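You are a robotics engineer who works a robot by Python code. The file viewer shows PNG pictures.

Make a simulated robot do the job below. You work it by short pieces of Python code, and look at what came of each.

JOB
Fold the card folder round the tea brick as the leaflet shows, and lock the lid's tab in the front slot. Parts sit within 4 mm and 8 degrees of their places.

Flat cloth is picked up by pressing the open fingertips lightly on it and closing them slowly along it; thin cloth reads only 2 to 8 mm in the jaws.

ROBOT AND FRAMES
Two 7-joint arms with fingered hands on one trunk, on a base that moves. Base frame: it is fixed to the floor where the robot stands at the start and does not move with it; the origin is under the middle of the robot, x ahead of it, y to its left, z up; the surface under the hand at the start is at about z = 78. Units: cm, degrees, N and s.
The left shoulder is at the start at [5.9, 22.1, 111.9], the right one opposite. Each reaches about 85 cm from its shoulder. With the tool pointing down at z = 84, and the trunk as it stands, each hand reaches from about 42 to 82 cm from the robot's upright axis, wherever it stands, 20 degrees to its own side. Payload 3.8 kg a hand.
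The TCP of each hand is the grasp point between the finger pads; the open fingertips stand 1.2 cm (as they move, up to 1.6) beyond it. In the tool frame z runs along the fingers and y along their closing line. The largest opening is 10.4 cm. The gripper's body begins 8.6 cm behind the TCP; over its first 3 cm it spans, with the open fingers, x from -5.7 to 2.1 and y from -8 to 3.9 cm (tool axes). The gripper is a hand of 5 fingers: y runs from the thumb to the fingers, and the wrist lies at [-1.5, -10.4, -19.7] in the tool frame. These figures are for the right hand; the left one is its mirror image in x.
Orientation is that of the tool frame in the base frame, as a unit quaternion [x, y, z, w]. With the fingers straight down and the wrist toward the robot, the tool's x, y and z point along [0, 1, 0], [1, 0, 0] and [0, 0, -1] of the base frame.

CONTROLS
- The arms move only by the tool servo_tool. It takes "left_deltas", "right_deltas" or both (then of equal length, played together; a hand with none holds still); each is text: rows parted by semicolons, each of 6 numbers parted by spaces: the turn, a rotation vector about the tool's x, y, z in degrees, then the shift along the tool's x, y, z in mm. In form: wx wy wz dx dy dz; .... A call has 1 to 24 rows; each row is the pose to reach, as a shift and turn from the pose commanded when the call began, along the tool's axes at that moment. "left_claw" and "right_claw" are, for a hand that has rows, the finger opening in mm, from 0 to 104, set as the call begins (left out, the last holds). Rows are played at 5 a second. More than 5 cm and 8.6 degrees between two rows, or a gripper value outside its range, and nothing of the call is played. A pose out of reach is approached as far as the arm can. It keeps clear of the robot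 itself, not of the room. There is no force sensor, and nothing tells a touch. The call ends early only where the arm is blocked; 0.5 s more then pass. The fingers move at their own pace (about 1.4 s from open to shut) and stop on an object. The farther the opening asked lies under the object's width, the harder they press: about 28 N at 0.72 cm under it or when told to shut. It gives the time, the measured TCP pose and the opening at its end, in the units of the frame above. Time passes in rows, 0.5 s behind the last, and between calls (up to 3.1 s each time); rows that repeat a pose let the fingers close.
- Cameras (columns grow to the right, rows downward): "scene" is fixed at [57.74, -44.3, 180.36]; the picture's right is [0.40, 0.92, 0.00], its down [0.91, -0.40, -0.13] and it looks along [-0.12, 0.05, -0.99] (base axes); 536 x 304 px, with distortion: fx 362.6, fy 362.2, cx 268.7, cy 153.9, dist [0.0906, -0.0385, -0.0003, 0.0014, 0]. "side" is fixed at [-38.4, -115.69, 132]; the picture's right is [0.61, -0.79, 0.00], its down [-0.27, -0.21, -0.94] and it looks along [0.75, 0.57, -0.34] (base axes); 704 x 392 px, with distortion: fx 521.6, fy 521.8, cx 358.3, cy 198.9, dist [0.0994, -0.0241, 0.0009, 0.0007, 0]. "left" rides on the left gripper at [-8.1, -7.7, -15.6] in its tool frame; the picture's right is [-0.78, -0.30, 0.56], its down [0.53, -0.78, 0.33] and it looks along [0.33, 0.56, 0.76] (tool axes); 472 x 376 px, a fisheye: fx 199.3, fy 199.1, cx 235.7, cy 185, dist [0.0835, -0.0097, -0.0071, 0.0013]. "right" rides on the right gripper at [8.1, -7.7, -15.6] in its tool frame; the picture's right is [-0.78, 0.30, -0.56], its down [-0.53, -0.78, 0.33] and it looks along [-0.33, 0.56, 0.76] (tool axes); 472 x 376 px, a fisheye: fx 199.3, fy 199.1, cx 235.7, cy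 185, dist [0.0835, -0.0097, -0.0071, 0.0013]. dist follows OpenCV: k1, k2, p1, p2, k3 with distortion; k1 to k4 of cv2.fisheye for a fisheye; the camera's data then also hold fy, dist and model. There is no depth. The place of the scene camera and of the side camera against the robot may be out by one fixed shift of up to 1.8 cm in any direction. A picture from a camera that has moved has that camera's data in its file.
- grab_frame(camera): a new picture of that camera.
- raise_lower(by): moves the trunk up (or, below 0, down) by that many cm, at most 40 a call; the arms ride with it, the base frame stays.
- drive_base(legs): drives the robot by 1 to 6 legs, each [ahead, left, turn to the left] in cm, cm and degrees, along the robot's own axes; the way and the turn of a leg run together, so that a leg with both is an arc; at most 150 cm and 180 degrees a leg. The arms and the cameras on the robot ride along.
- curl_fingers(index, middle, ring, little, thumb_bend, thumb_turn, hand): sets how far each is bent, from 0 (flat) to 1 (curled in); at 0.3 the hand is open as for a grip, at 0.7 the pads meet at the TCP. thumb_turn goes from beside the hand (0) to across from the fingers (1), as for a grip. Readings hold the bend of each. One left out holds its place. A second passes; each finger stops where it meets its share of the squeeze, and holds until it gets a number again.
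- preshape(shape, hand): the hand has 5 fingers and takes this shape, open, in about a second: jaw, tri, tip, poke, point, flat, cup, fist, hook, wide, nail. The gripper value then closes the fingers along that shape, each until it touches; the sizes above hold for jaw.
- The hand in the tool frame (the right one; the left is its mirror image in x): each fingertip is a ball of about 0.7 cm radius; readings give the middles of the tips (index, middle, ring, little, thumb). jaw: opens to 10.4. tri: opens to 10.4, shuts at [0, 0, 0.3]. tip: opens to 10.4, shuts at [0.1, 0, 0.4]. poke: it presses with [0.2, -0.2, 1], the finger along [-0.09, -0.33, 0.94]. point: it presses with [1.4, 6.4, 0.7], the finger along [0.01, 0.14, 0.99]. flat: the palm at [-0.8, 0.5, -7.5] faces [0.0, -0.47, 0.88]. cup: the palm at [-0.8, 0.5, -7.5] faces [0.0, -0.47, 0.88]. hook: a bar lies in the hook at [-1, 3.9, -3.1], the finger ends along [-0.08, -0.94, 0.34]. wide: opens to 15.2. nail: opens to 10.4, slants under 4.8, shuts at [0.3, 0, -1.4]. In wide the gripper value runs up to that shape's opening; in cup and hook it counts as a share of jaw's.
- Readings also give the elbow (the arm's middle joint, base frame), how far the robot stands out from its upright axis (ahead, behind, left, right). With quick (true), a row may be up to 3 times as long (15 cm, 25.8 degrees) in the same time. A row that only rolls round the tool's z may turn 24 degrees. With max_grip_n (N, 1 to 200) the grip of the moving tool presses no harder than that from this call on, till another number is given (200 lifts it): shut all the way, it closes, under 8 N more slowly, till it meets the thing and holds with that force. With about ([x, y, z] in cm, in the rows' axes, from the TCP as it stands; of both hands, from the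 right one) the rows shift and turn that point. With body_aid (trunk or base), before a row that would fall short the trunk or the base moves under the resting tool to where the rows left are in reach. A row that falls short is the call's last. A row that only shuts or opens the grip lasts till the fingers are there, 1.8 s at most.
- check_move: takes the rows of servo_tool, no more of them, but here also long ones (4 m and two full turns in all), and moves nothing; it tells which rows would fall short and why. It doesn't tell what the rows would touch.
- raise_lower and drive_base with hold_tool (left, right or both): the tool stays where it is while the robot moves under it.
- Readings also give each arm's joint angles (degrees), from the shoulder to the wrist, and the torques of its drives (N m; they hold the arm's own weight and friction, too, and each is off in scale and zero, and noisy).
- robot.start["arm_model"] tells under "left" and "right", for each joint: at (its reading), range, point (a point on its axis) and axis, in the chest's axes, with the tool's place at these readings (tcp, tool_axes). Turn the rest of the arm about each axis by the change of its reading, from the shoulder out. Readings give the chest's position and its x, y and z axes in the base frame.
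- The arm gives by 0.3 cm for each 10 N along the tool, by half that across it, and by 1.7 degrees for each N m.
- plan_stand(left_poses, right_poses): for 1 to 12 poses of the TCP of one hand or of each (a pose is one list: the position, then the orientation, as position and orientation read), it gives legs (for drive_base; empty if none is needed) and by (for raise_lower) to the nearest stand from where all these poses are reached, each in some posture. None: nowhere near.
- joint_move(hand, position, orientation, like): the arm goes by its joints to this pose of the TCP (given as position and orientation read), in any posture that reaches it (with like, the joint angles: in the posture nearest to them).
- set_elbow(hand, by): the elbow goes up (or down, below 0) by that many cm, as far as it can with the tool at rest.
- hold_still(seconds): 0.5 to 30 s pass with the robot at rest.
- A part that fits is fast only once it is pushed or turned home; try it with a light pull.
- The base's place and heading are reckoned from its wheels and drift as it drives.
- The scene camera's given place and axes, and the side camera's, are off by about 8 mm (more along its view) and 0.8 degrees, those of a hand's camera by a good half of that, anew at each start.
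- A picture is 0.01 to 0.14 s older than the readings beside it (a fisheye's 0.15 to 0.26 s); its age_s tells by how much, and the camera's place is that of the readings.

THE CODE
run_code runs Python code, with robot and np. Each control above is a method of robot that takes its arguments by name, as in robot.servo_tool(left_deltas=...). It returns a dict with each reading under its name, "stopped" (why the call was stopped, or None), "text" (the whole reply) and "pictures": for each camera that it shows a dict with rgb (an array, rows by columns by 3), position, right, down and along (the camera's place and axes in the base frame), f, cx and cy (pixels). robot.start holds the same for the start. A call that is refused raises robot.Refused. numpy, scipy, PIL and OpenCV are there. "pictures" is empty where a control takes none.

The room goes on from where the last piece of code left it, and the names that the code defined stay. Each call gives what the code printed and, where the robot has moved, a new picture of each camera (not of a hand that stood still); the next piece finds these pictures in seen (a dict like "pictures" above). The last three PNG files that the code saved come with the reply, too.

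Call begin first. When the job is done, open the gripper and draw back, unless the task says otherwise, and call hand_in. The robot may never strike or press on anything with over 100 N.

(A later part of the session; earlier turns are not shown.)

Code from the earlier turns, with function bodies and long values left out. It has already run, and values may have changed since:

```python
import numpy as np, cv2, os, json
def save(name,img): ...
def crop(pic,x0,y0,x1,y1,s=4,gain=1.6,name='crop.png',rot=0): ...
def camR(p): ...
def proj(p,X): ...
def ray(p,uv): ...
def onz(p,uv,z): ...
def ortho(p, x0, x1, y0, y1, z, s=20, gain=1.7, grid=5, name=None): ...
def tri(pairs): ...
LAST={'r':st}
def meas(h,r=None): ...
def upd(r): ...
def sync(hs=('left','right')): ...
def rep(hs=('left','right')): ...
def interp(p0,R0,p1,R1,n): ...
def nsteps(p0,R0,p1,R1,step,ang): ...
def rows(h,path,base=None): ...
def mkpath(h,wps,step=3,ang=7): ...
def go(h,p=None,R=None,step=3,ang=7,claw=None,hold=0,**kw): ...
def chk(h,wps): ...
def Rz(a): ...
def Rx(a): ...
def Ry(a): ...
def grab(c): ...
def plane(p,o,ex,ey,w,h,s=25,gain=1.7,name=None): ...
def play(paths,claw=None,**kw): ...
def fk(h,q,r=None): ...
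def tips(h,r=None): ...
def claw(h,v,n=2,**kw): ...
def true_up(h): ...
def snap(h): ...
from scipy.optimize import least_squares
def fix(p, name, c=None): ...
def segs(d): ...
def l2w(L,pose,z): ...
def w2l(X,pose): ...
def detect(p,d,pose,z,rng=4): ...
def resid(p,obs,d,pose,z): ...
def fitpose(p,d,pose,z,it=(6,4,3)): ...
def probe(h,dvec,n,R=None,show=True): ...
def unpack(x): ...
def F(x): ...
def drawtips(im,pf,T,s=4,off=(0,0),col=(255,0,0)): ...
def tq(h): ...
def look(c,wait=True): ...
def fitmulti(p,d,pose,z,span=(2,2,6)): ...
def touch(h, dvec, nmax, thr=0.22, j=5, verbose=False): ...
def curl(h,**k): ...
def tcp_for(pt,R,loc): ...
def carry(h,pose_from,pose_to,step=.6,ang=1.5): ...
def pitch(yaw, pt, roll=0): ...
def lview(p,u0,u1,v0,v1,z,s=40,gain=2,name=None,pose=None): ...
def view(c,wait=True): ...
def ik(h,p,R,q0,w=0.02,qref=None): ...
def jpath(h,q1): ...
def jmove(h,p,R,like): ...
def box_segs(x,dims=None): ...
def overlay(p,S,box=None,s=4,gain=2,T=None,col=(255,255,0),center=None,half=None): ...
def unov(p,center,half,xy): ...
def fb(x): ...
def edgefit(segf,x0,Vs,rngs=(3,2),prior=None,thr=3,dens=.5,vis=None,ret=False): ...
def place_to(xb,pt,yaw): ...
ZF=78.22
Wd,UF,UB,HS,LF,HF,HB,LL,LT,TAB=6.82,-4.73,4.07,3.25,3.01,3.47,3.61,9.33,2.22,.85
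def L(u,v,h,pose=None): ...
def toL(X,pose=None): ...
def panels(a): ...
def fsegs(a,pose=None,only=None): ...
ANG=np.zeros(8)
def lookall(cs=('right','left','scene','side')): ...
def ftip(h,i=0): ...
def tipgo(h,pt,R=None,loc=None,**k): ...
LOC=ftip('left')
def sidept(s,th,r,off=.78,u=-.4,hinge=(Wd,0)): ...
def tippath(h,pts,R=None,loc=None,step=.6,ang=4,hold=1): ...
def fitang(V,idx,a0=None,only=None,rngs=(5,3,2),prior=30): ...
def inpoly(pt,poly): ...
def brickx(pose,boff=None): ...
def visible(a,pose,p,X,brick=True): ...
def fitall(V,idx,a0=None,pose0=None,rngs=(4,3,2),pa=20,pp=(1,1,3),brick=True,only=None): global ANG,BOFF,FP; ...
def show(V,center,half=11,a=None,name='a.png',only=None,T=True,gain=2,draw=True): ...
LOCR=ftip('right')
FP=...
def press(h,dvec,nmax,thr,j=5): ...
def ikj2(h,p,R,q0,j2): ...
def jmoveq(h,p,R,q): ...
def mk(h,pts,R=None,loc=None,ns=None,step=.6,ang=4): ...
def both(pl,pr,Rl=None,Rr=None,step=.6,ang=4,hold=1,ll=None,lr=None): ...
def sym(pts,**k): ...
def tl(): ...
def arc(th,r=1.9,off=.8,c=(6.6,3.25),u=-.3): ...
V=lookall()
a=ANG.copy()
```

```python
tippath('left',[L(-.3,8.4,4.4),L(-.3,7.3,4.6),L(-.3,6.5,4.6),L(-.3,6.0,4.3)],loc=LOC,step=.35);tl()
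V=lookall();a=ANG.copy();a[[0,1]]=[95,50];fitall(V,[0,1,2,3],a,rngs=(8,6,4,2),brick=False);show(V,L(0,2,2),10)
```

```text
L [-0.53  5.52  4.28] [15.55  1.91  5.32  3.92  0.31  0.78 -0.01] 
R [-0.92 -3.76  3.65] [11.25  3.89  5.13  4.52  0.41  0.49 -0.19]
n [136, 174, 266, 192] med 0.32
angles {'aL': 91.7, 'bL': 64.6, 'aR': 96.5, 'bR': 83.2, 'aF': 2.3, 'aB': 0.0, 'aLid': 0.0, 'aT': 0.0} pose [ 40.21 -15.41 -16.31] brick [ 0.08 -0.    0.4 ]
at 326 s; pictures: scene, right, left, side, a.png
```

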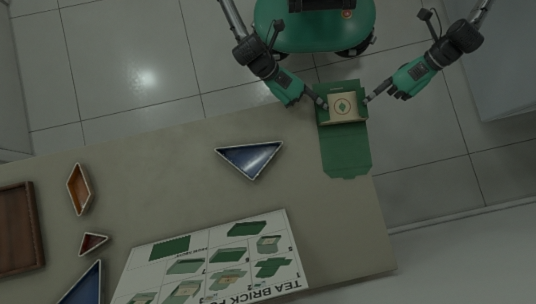

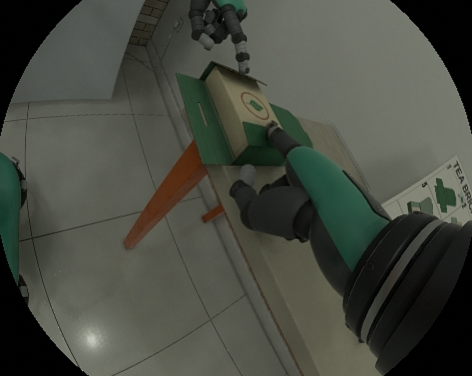

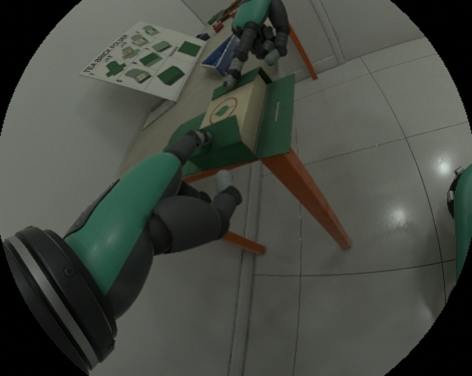

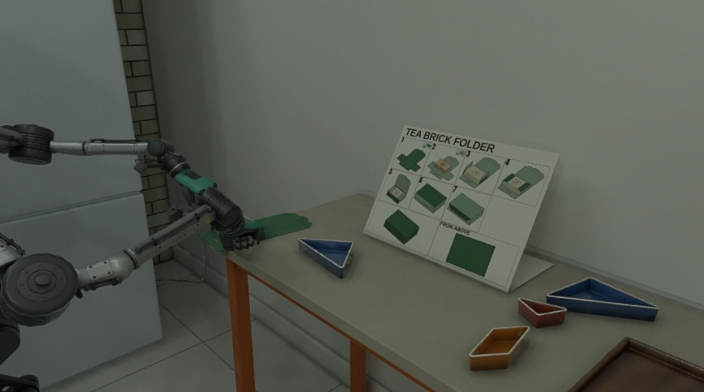

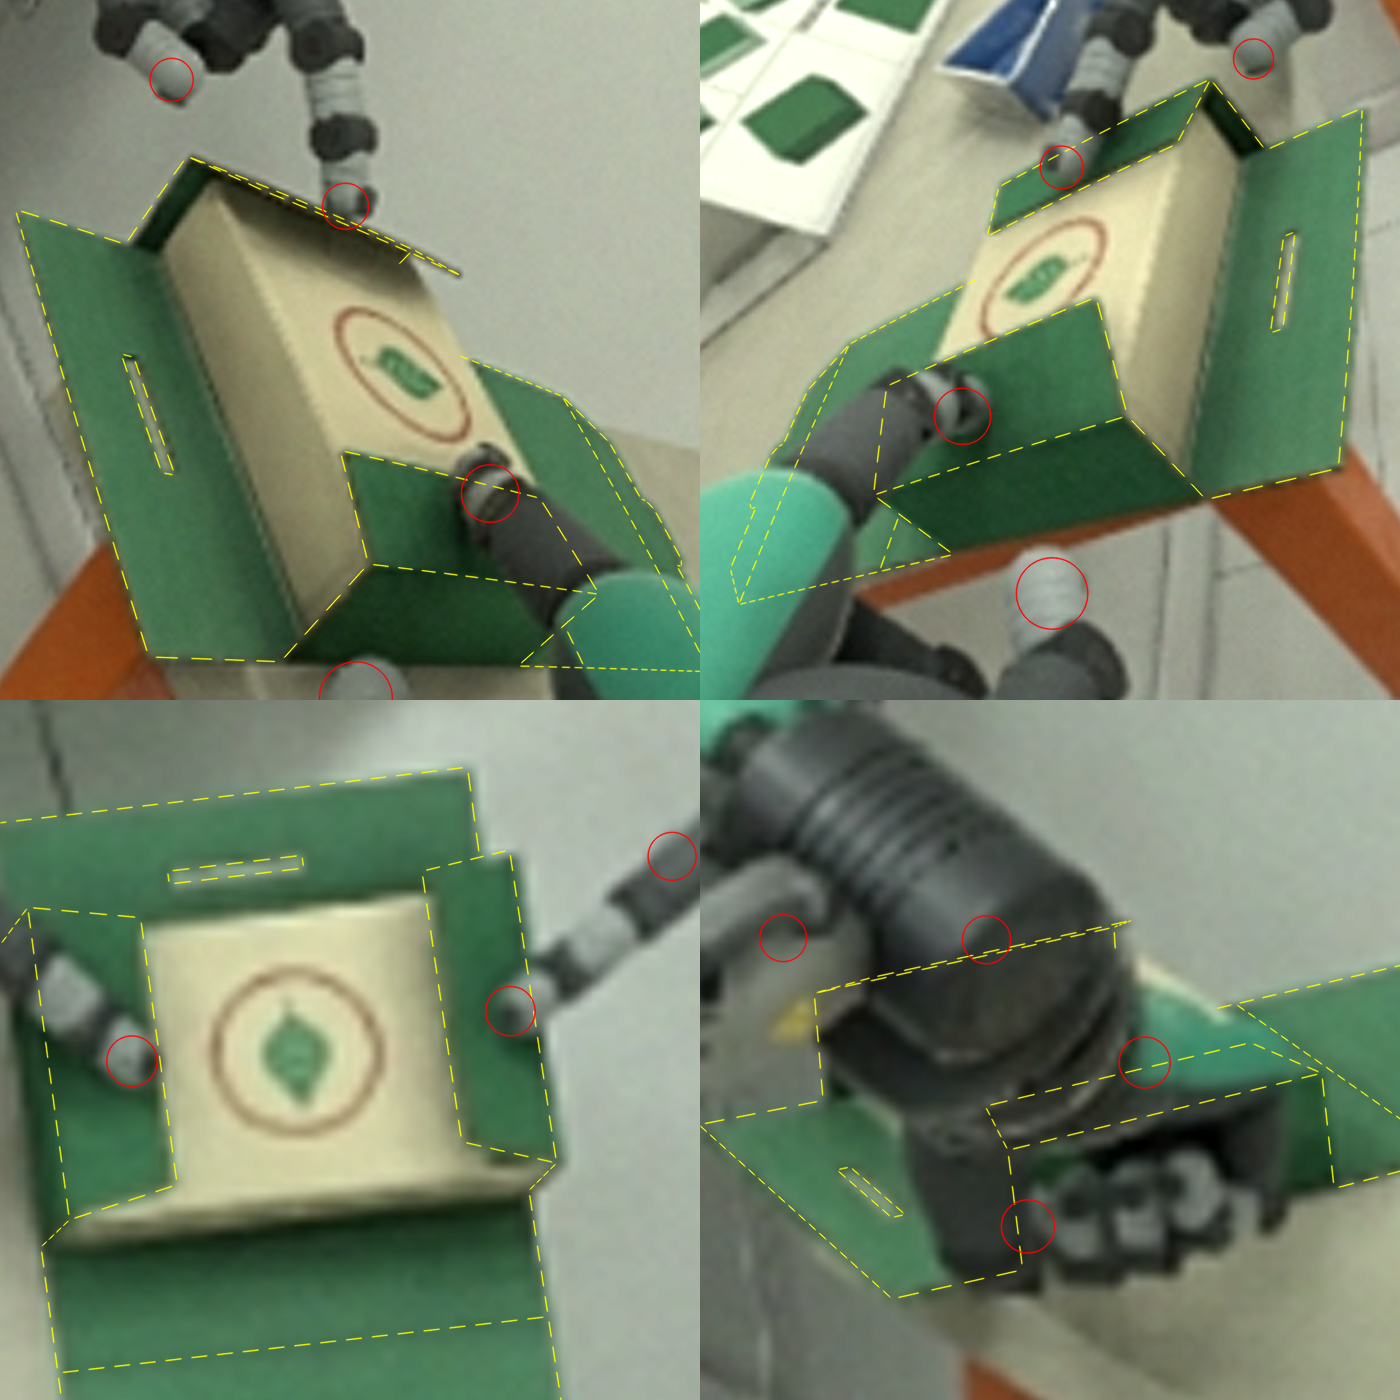

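```python
tippath('left',[L(-.3,5.9,3.6),L(-.3,5.7,2.9)],loc=LOC,step=.25,hold=4);tl()
V=lookall();a=ANG.copy();a[[0,1]]=[93,88];fitall(V,[0,1,2,3],a,rngs=(6,4,2),brick=False);show(V,L(0,2,2),10)
sym([(-.3,5.6,4.2),(-.3,6.8,6),(-.5,8,8),(-3,12,9)],step=.5);tl()
V=lookall();a=ANG.copy();a[:4]=[70,64,72,64];fitall(V,[0,1,2,3],a,rngs=(8,6,4,2));show(V,L(0,0,2),12,name='b.png')
```

```text
L [-0.46  5.45  3.53] [13.37  4.91  4.27  0.55 -0.81  0.32  0.15] 
R [-0.69 -4.49  3.42] [ 7.69  6.65  3.63  2.48 -0.67 -0.77 -0.33]
n [159, 152, 268, 184] med 0.27
angles {'aL': 84.9, 'bL': 99.1, 'aR': 94.1, 'bR': 90.7, 'aF': 2.3, 'aB': 0.0, 'aLid': 0.0, 'aT': 0.0} pose [ 40.25 -15.42 -16.32] brick [ 0.08 -0.    0.4 ]
L [-2.91 11.99  8.68] [15.13  3.82  6.94  3.34  0.47  1.11 -0.01] 
R [ -2.89 -11.95   9.03] [11.16  7.05  6.73  4.09  0.58  0.75 -0.17]
n [239, 240, 303, 204] med 0.29
angles {'aL': 70.8, 'bL': 66.0, 'aR': 76.0, 'bR': 69.2, 'aF': 2.3, 'aB': 0.0, 'aLid': 0.0, 'aT': 0.0} pose [ 40.19 -15.42 -16.47] brick [ 0.1   1.34 -0.04]
at 335 s; pictures: scene, right, left, side, a.png, b.png
```

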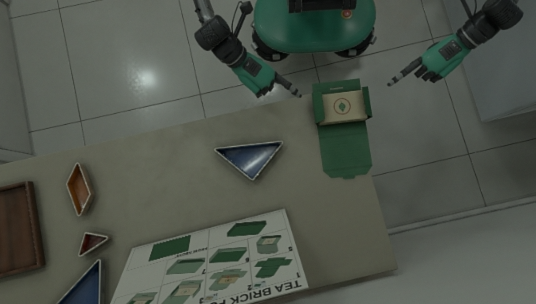

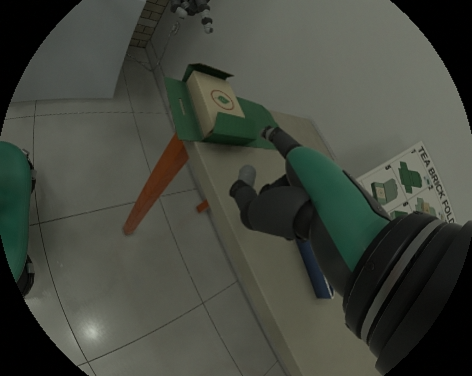

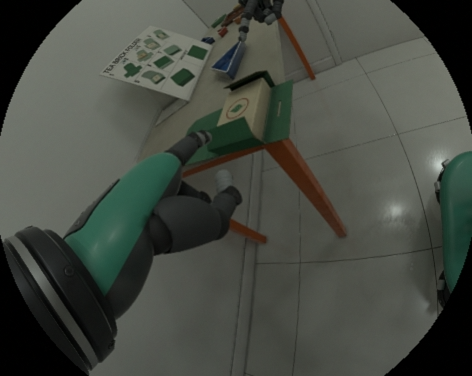

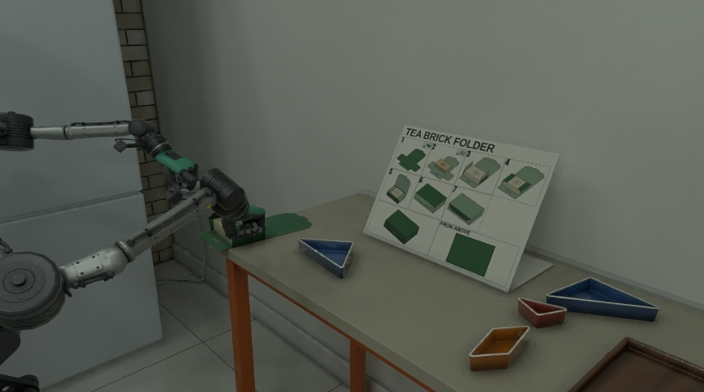

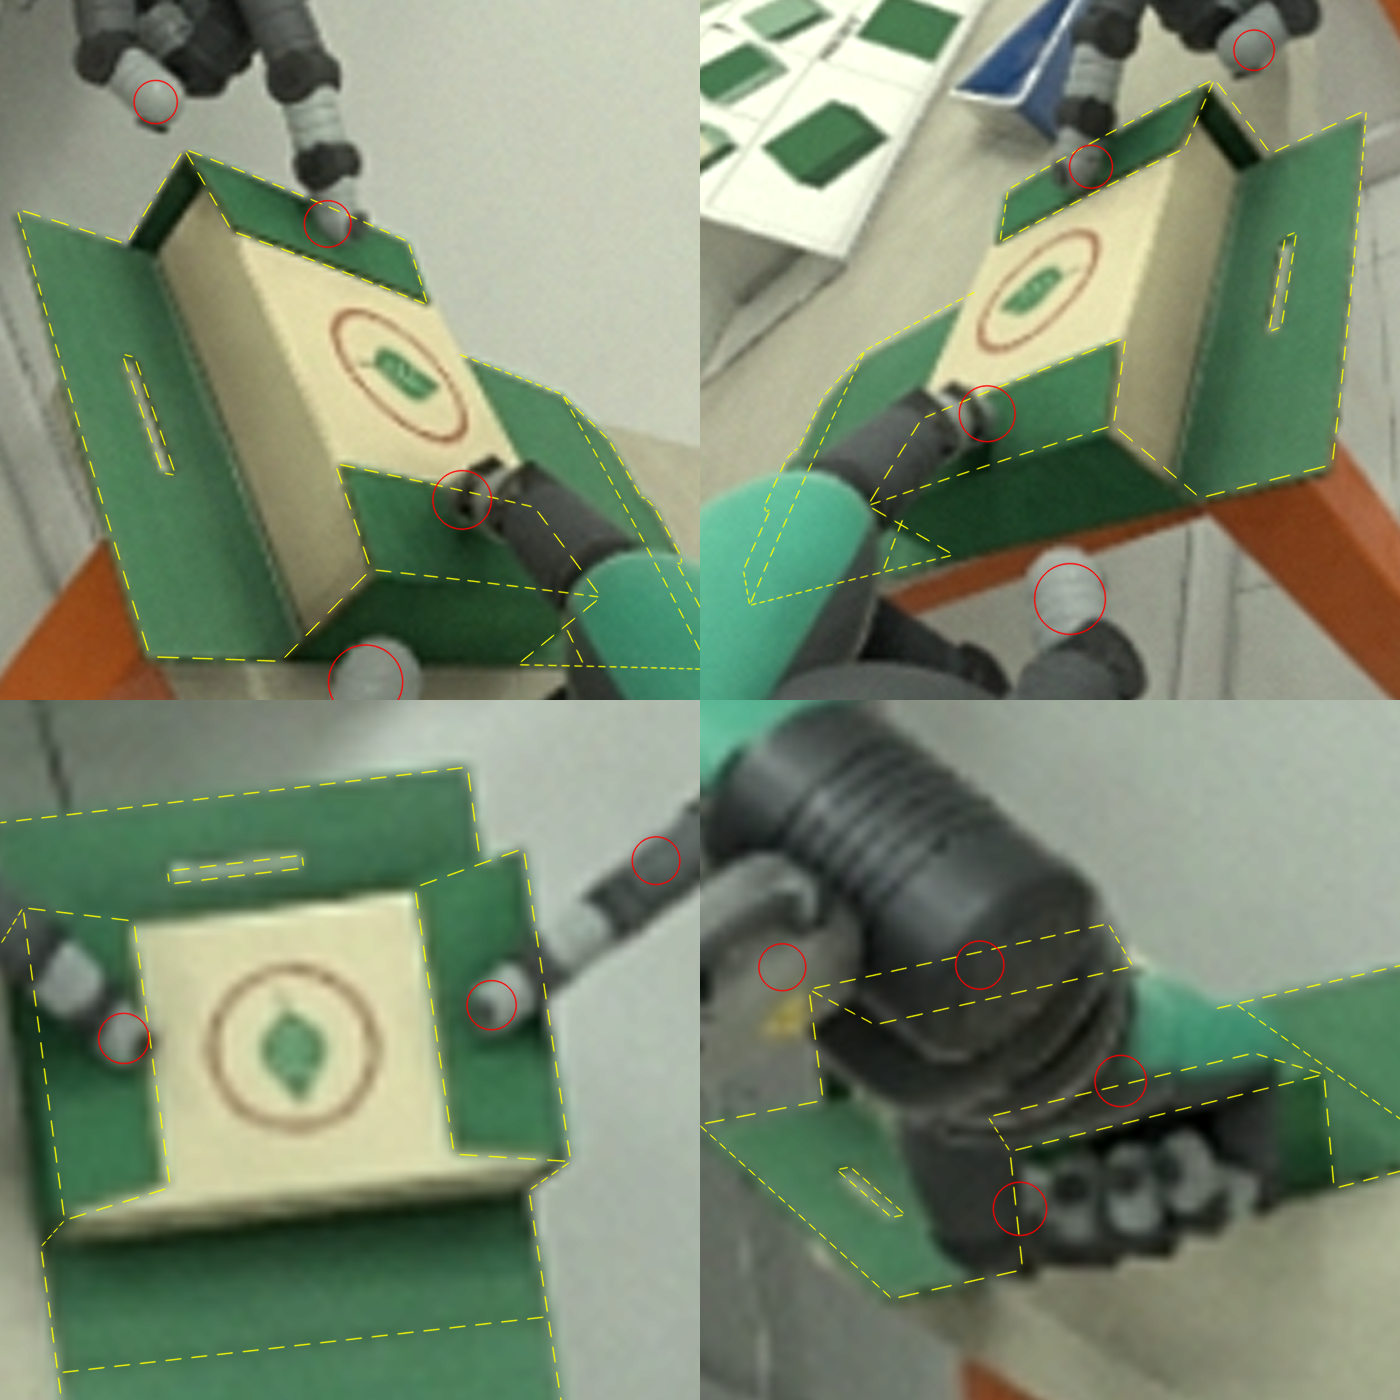

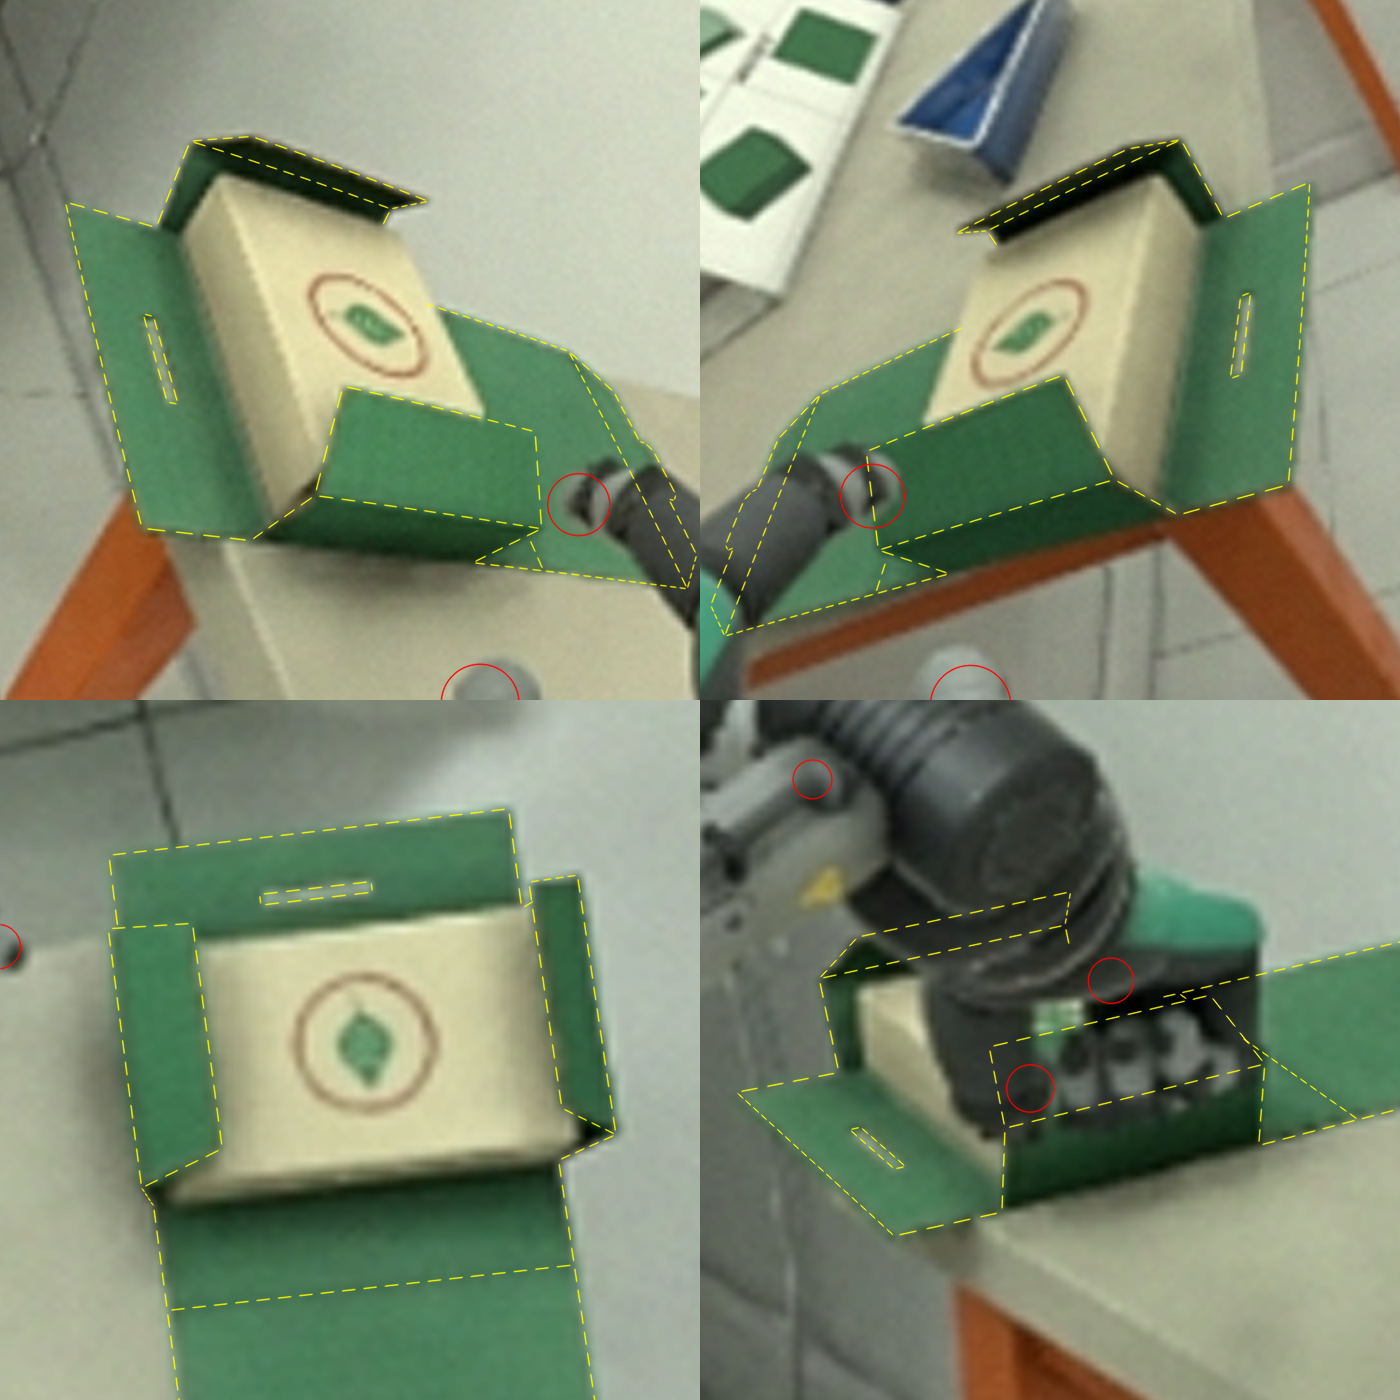

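```python
def ring(p,hh=2.93):
    s=30;im=lview(p,-4,4,-4,4,ZF+hh,s,1.0).astype(float)
    red=im[...,0]-im[...,1];red=red-np.median(red);ys,xs=np.nonzero(red>max(5,red.max()*.45))
    U=4-(ys+.5)/s;Vv=4-(xs+.5)/s
    f=least_squares(lambda x:np.hypot(U-x[0],Vv-x[1])-x[2],[0,0,2.2],loss='soft_l1',f_scale=.1);return f.x
for c in ('right','left','scene'):
    fp=FP.copy();fitall({c:V[c]},[],rngs=(3,2),brick=False);print(c,ring(V[c]));FP=fp
TC=np.array([34.6,-10.5]);dT=np.array([.986,-.165]);rT=np.array([-.165,-.986])
def toT(X):
    X=np.atleast_2d(X)[:,:2]-TC;return np.c_[X@dT,X@rT]
print(toT(np.array([L(0,0,0),L(-8.2,6.8,0),L(-8.2,0,0),L(-8.2,-6.8,0),L(4,6.8,0),L(7.7,6.8,0),L(12,6.8,0),L(17,6.8,0)])))
ortho(V['scene'],25,70,-45,0,ZF,20,gain=2,name='a.png');
```

```text
n [170] med 0.27
angles {'aL': 70.8, 'bL': 66.0, 'aR': 76.0, 'bR': 69.2, 'aF': 2.3, 'aB': 0.0, 'aLid': 0.0, 'aT': 0.0} pose [ 40.13 -15.44 -16.55] brick [ 0.1   1.34 -0.04]
right [0.34 0.44 2.21]
n [138] med 0.21
angles {'aL': 70.8, 'bL': 66.0, 'aR': 76.0, 'bR': 69.2, 'aF': 2.3, 'aB': 0.0, 'aLid': 0.0, 'aT': 0.0} pose [ 40.04 -15.38 -16.94] brick [ 0.1   1.34 -0.04]
left [ 0.43 -0.15  2.22]
n [276] med 0.2
angles {'aL': 70.8, 'bL': 66.0, 'aR': 76.0, 'bR': 69.2, 'aF': 2.3, 'aB': 0.0, 'aLid': 0.0, 'aT': 0.0} pose [ 40.27 -15.41 -16.42] brick [ 0.1   1.34 -0.04]
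scene [-0.03  0.25  2.19]
[[ 6.32  3.93]
 [-0.99 -3.81]
 [-1.81  2.94]
 [-2.64  9.68]
 [11.12 -2.33]
 [14.79 -1.88]
 [19.06 -1.36]
 [24.02 -0.75]]
at 335 s; pictures: a.png
```

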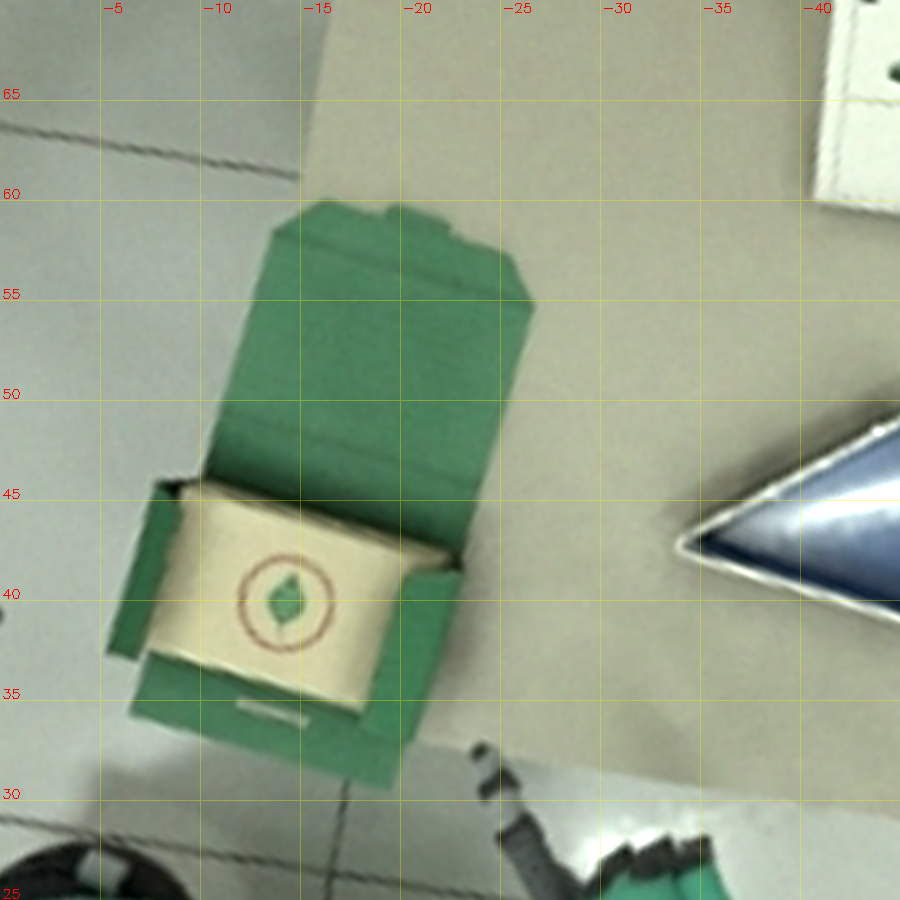

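```python
BOFF=np.array([.07,.17,0]);FP=np.array([40.2,-15.41,-16.47])
Rh=pitch(FP[2]-35,-20);Rr=pitch(FP[2]+28,20)
for h,R_,pp,lc in (('right',Rr,L(-7.5,-2.5,-1.5),LOCR),('right',Rr,L(-5,-2.5,3),LOCR),('left',Rh,L(1,-1.5,3.5),LOC)):
    print(ik(h,tcp_for(pp,R_,lc),R_,LAST['r'][h+'_joint angles']))
print(chk('right',[(tcp_for(L(-12,-10,8),Rr,LOCR),Rr),(tcp_for(L(-11,-4,-1.6),Rr,LOCR),Rr)]))
tippath('right',[L(-12,-10,8),L(-12,-5,-1.7)],R=[Rr,Rr],loc=LOCR,step=2,ang=4);true_up('right')
tippath('left',[L(-1,4,11),L(.6,-1.2,7),L(.6,-1.2,4.2)],R=[Rh]*3,loc=LOC,step=1.5,ang=5);true_up('left');rep()
press('left',[0,0,-.25],6,.7)
V=lookall();fitall(V,[],rngs=(5,3,2),brick=False);show(V,L(-3,0,2),13)
```

```text
(array([  2.49,  16.83, -12.28, 111.32,  32.13, -44.88, -20.41]), np.float64(0.002064123813293203))
(array([  9.62,  19.13, -13.73, 112.82,  31.72, -50.95, -14.18]), np.float64(0.001976187803367892))
(array([ 77.5 ,  19.17, -68.79,  76.41,  60.09, -81.32,  20.66]), np.float64(0.0014623719470432154))
every row is in reach
right fingertips at the last pose, as now bent (base frame): [[28.6, -16.1, 76.8], [18.5, -20.4, 76.3], [18.3, -22.0, 76.7], [18.5, -23.2, 77.0], [22.5, -16.8, 74.7]]
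left p [35.36 -8.32 83.23] err [ 0.06 -0.08 -0.1 ] rot err [-0.04  0.19  0.06] open 4.98 J [ 77.  20. -68.  78.  60. -82.  21.] elb [ 22.  25. 102.]
right p [ 19.46 -19.56  70.72] err [-0.03  0.06 -0.29] rot err [-0.23 -0.07 -0.36] open 5.07 J [ -5.  30. -14. 118.  33. -37. -11.] elb [-29. -26.  86.]
[ 0.79 -1.07  3.95] [-0.39 -1.02 -0.19 -0.24 -0.06  0.07  0.02]
[ 0.69 -1.09  3.73] [ 0.27 -0.5  -0.2  -0.19 -0.05  0.08 -0.05]
[ 0.9  -1.08  3.49] [-1.17  0.69 -0.75 -0.49 -0.05 -0.22 -0.02]
[ 0.59 -1.04  3.44] [-3.15  0.65 -2.33 -0.68  0.05 -0.38  0.  ]
[ 1.31 -1.56  3.57] [ 0.12 -0.77 -0.62 -0.29  0.06 -0.06 -0.06]
[ 1.1  -1.46  3.45] [-4.87  1.23 -3.29 -0.95  0.25 -1.41 -0.07]
n [69, 173, 241, 231] med 0.3
angles {'aL': 70.8, 'bL': 66.0, 'aR': 76.0, 'bR': 69.2, 'aF': 2.3, 'aB': 0.0, 'aLid': 0.0, 'aT': 0.0} pose [ 40.2  -15.51 -16.3 ] brick [0.07 0.17 0.  ]
at 349 s; pictures: scene, right, left, side, a.png
```

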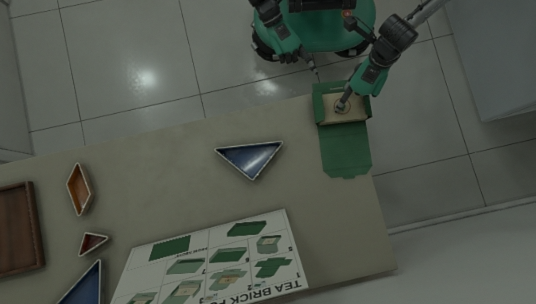

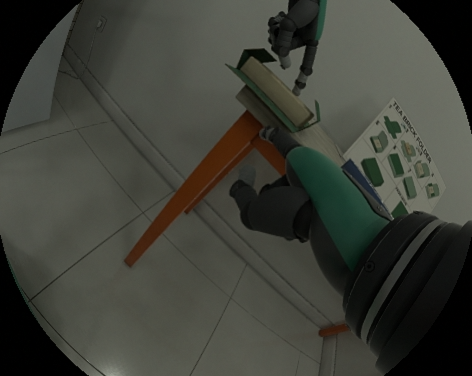

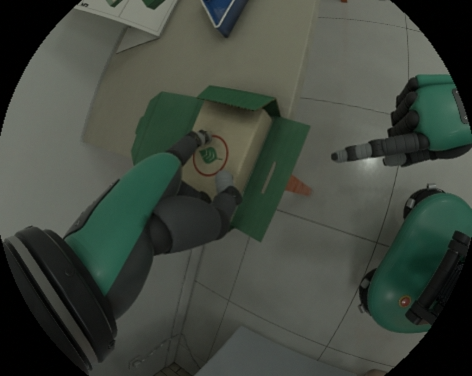

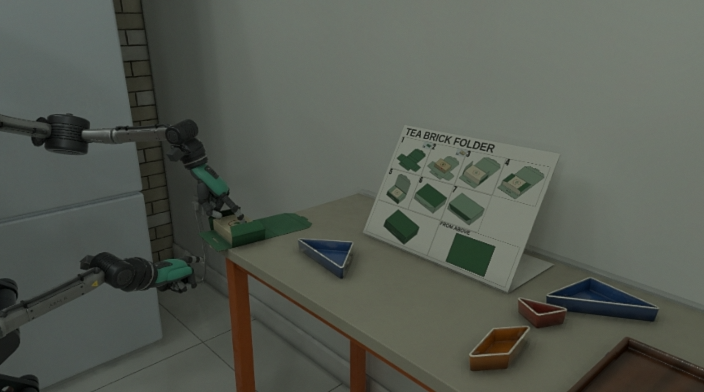

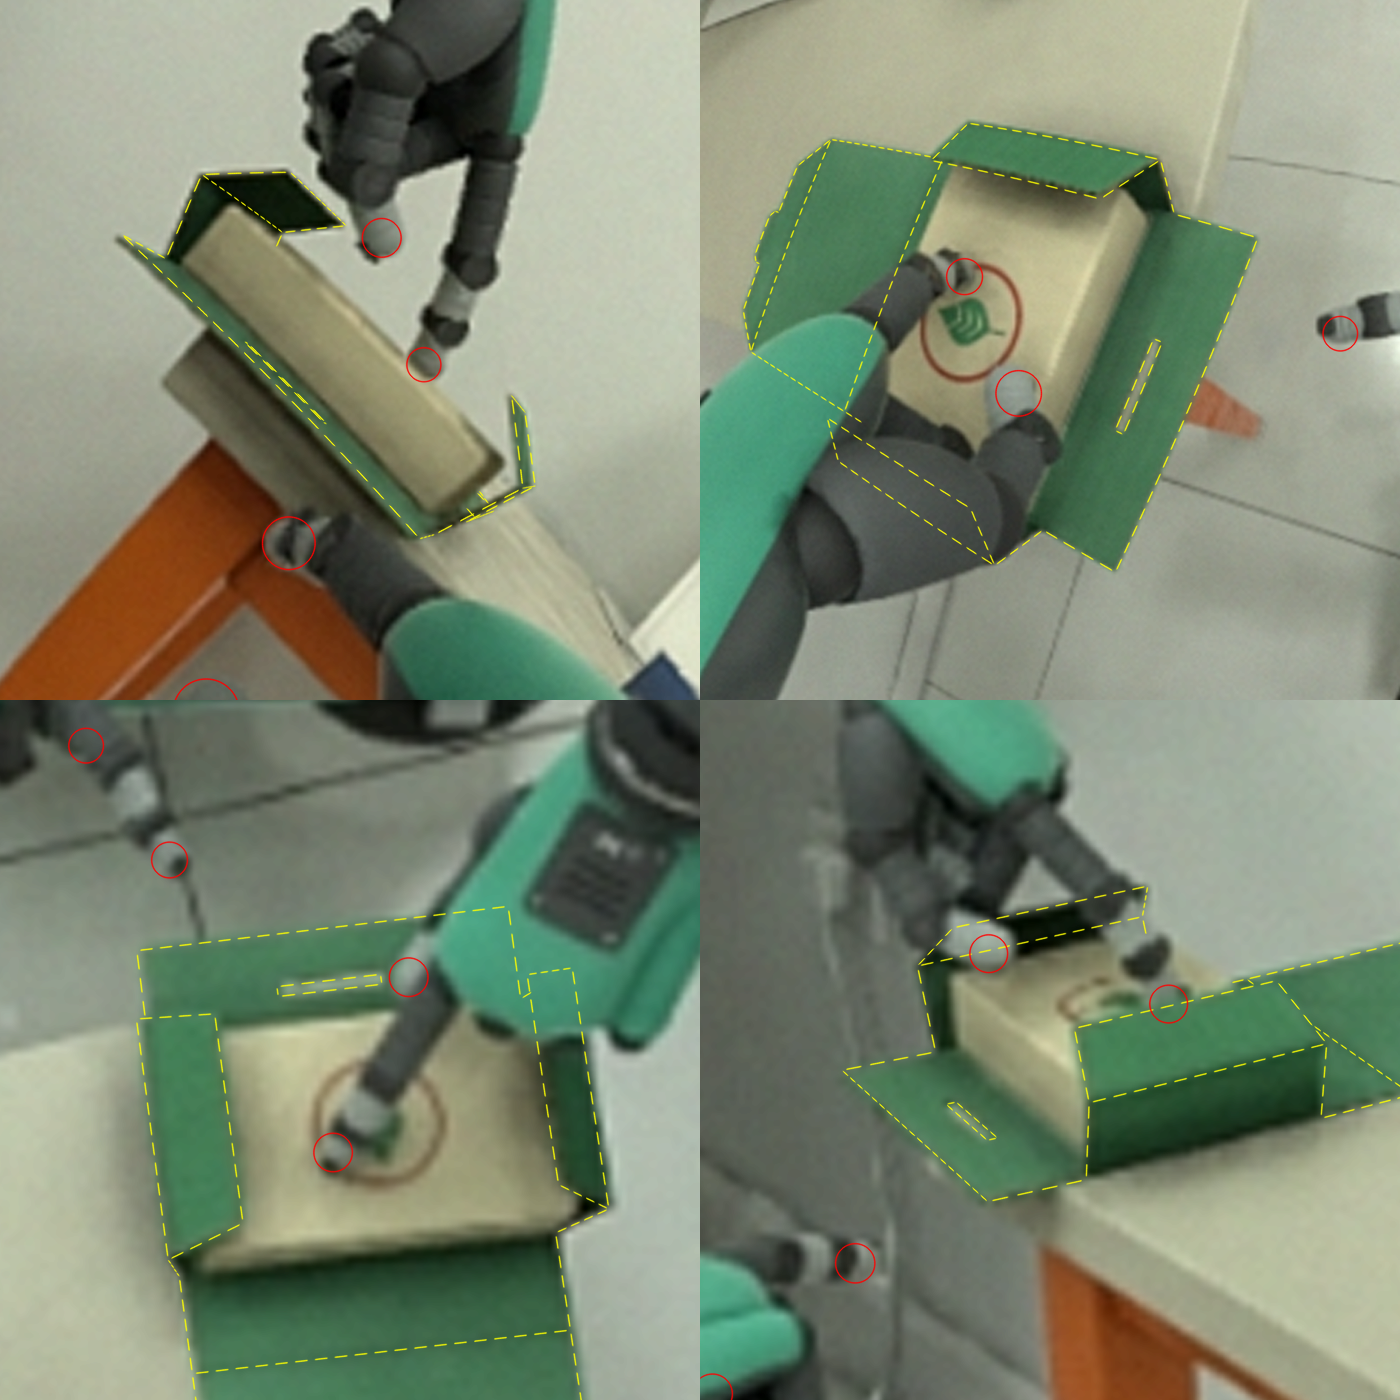

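```python
def fpt(th,r=2.6,off=.8,v=-2.5):
    t=np.radians(th);return L(UF-r*np.cos(t)-off*np.sin(t),v,r*np.sin(t)-off*np.cos(t))
tippath('right',[L(-7.7,-2.5,-1.7)],loc=LOCR,step=.8)
tippath('right',[fpt(t,2.85-t*.006) for t in range(0,76,7)],loc=LOCR,step=.35);tl()
V=lookall();a=ANG.copy();a[4]=70;fitall(V,[4],a,rngs=(8,6,4,2),brick=False);show(V,L(-3,0,2),11)
```

```text
L [ 0.87 -1.23  3.45] [14.25 -0.4   2.6   2.38  0.13 -0.4  -0.02] 
R [-6.34 -2.61  1.97] [ 6.16  2.2   4.04  6.47  0.07  1.55 -0.11]
n [53, 121, 199, 180] med 0.3
angles {'aL': 70.8, 'bL': 66.0, 'aR': 76.0, 'bR': 69.2, 'aF': 78.5, 'aB': 0.0, 'aLid': 0.0, 'aT': 0.0} pose [ 40.23 -15.35 -16.97] brick [0.07 0.17 0.  ]
at 355 s; pictures: scene, right, left, side, a.png
```

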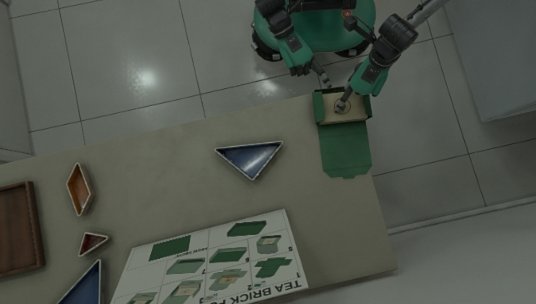

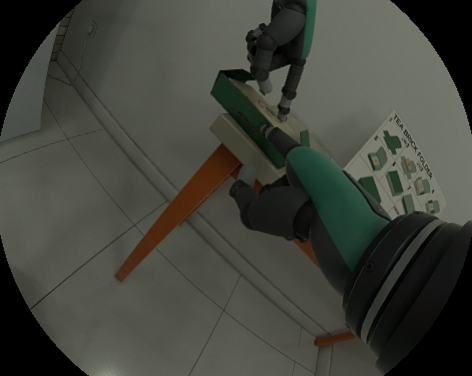

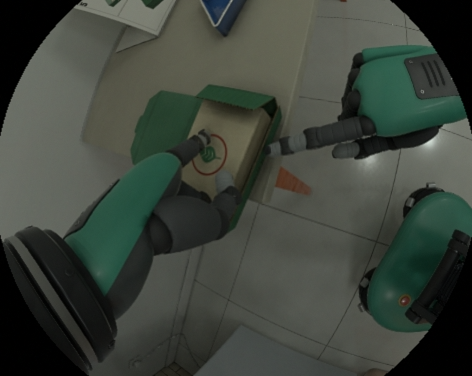

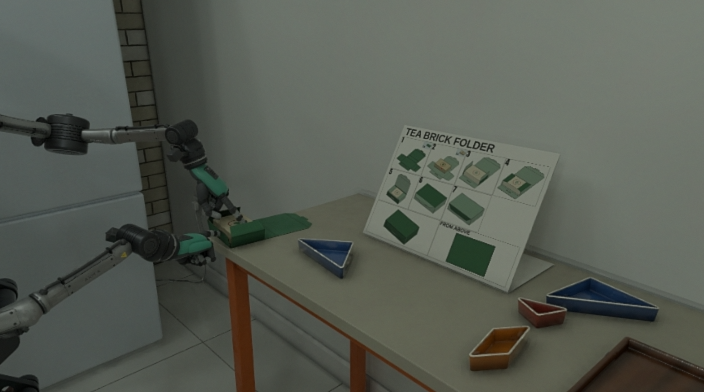

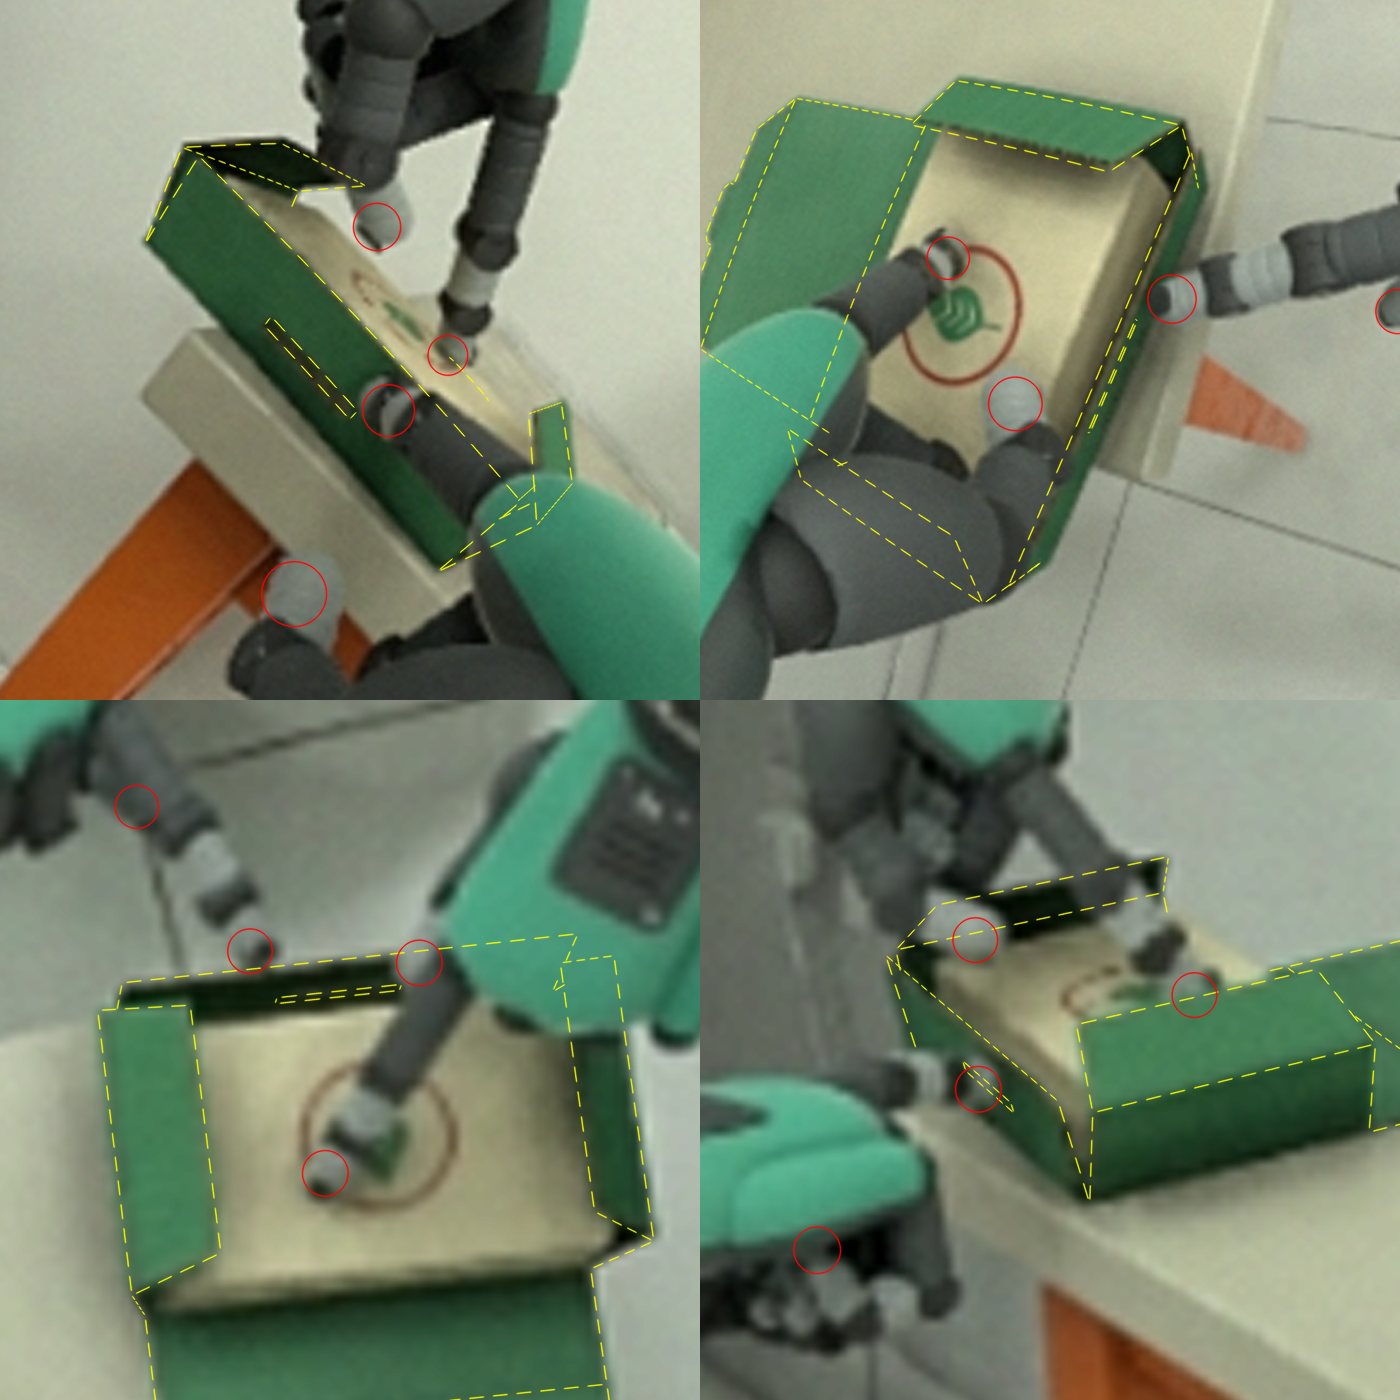

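```python
tippath('right',[L(-5.7,-2.3,2.3),L(-5.05,-2.2,2.5)],loc=LOCR,step=.2,hold=3);tl()
V=lookall();a=ANG.copy();a[4]=100;fitall(V,[4],a,rngs=(8,6,4,2),brick=False);show(V,L(-3,0,2),11)
```

```text
L [ 0.89 -1.43  3.36] [14.25  0.25  2.16  1.87  0.05 -0.54  0.01] 
R [-5.12 -2.98  1.92] [ 7.28  2.31  3.6   5.36 -0.14  1.06 -0.09]
n [59, 142, 203, 218] med 0.34
angles {'aL': 70.8, 'bL': 66.0, 'aR': 76.0, 'bR': 69.2, 'aF': 91.6, 'aB': 0.0, 'aLid': 0.0, 'aT': 0.0} pose [ 40.35 -15.55 -16.05] brick [0.07 0.17 0.  ]
at 359 s; pictures: scene, right, side, a.png
```

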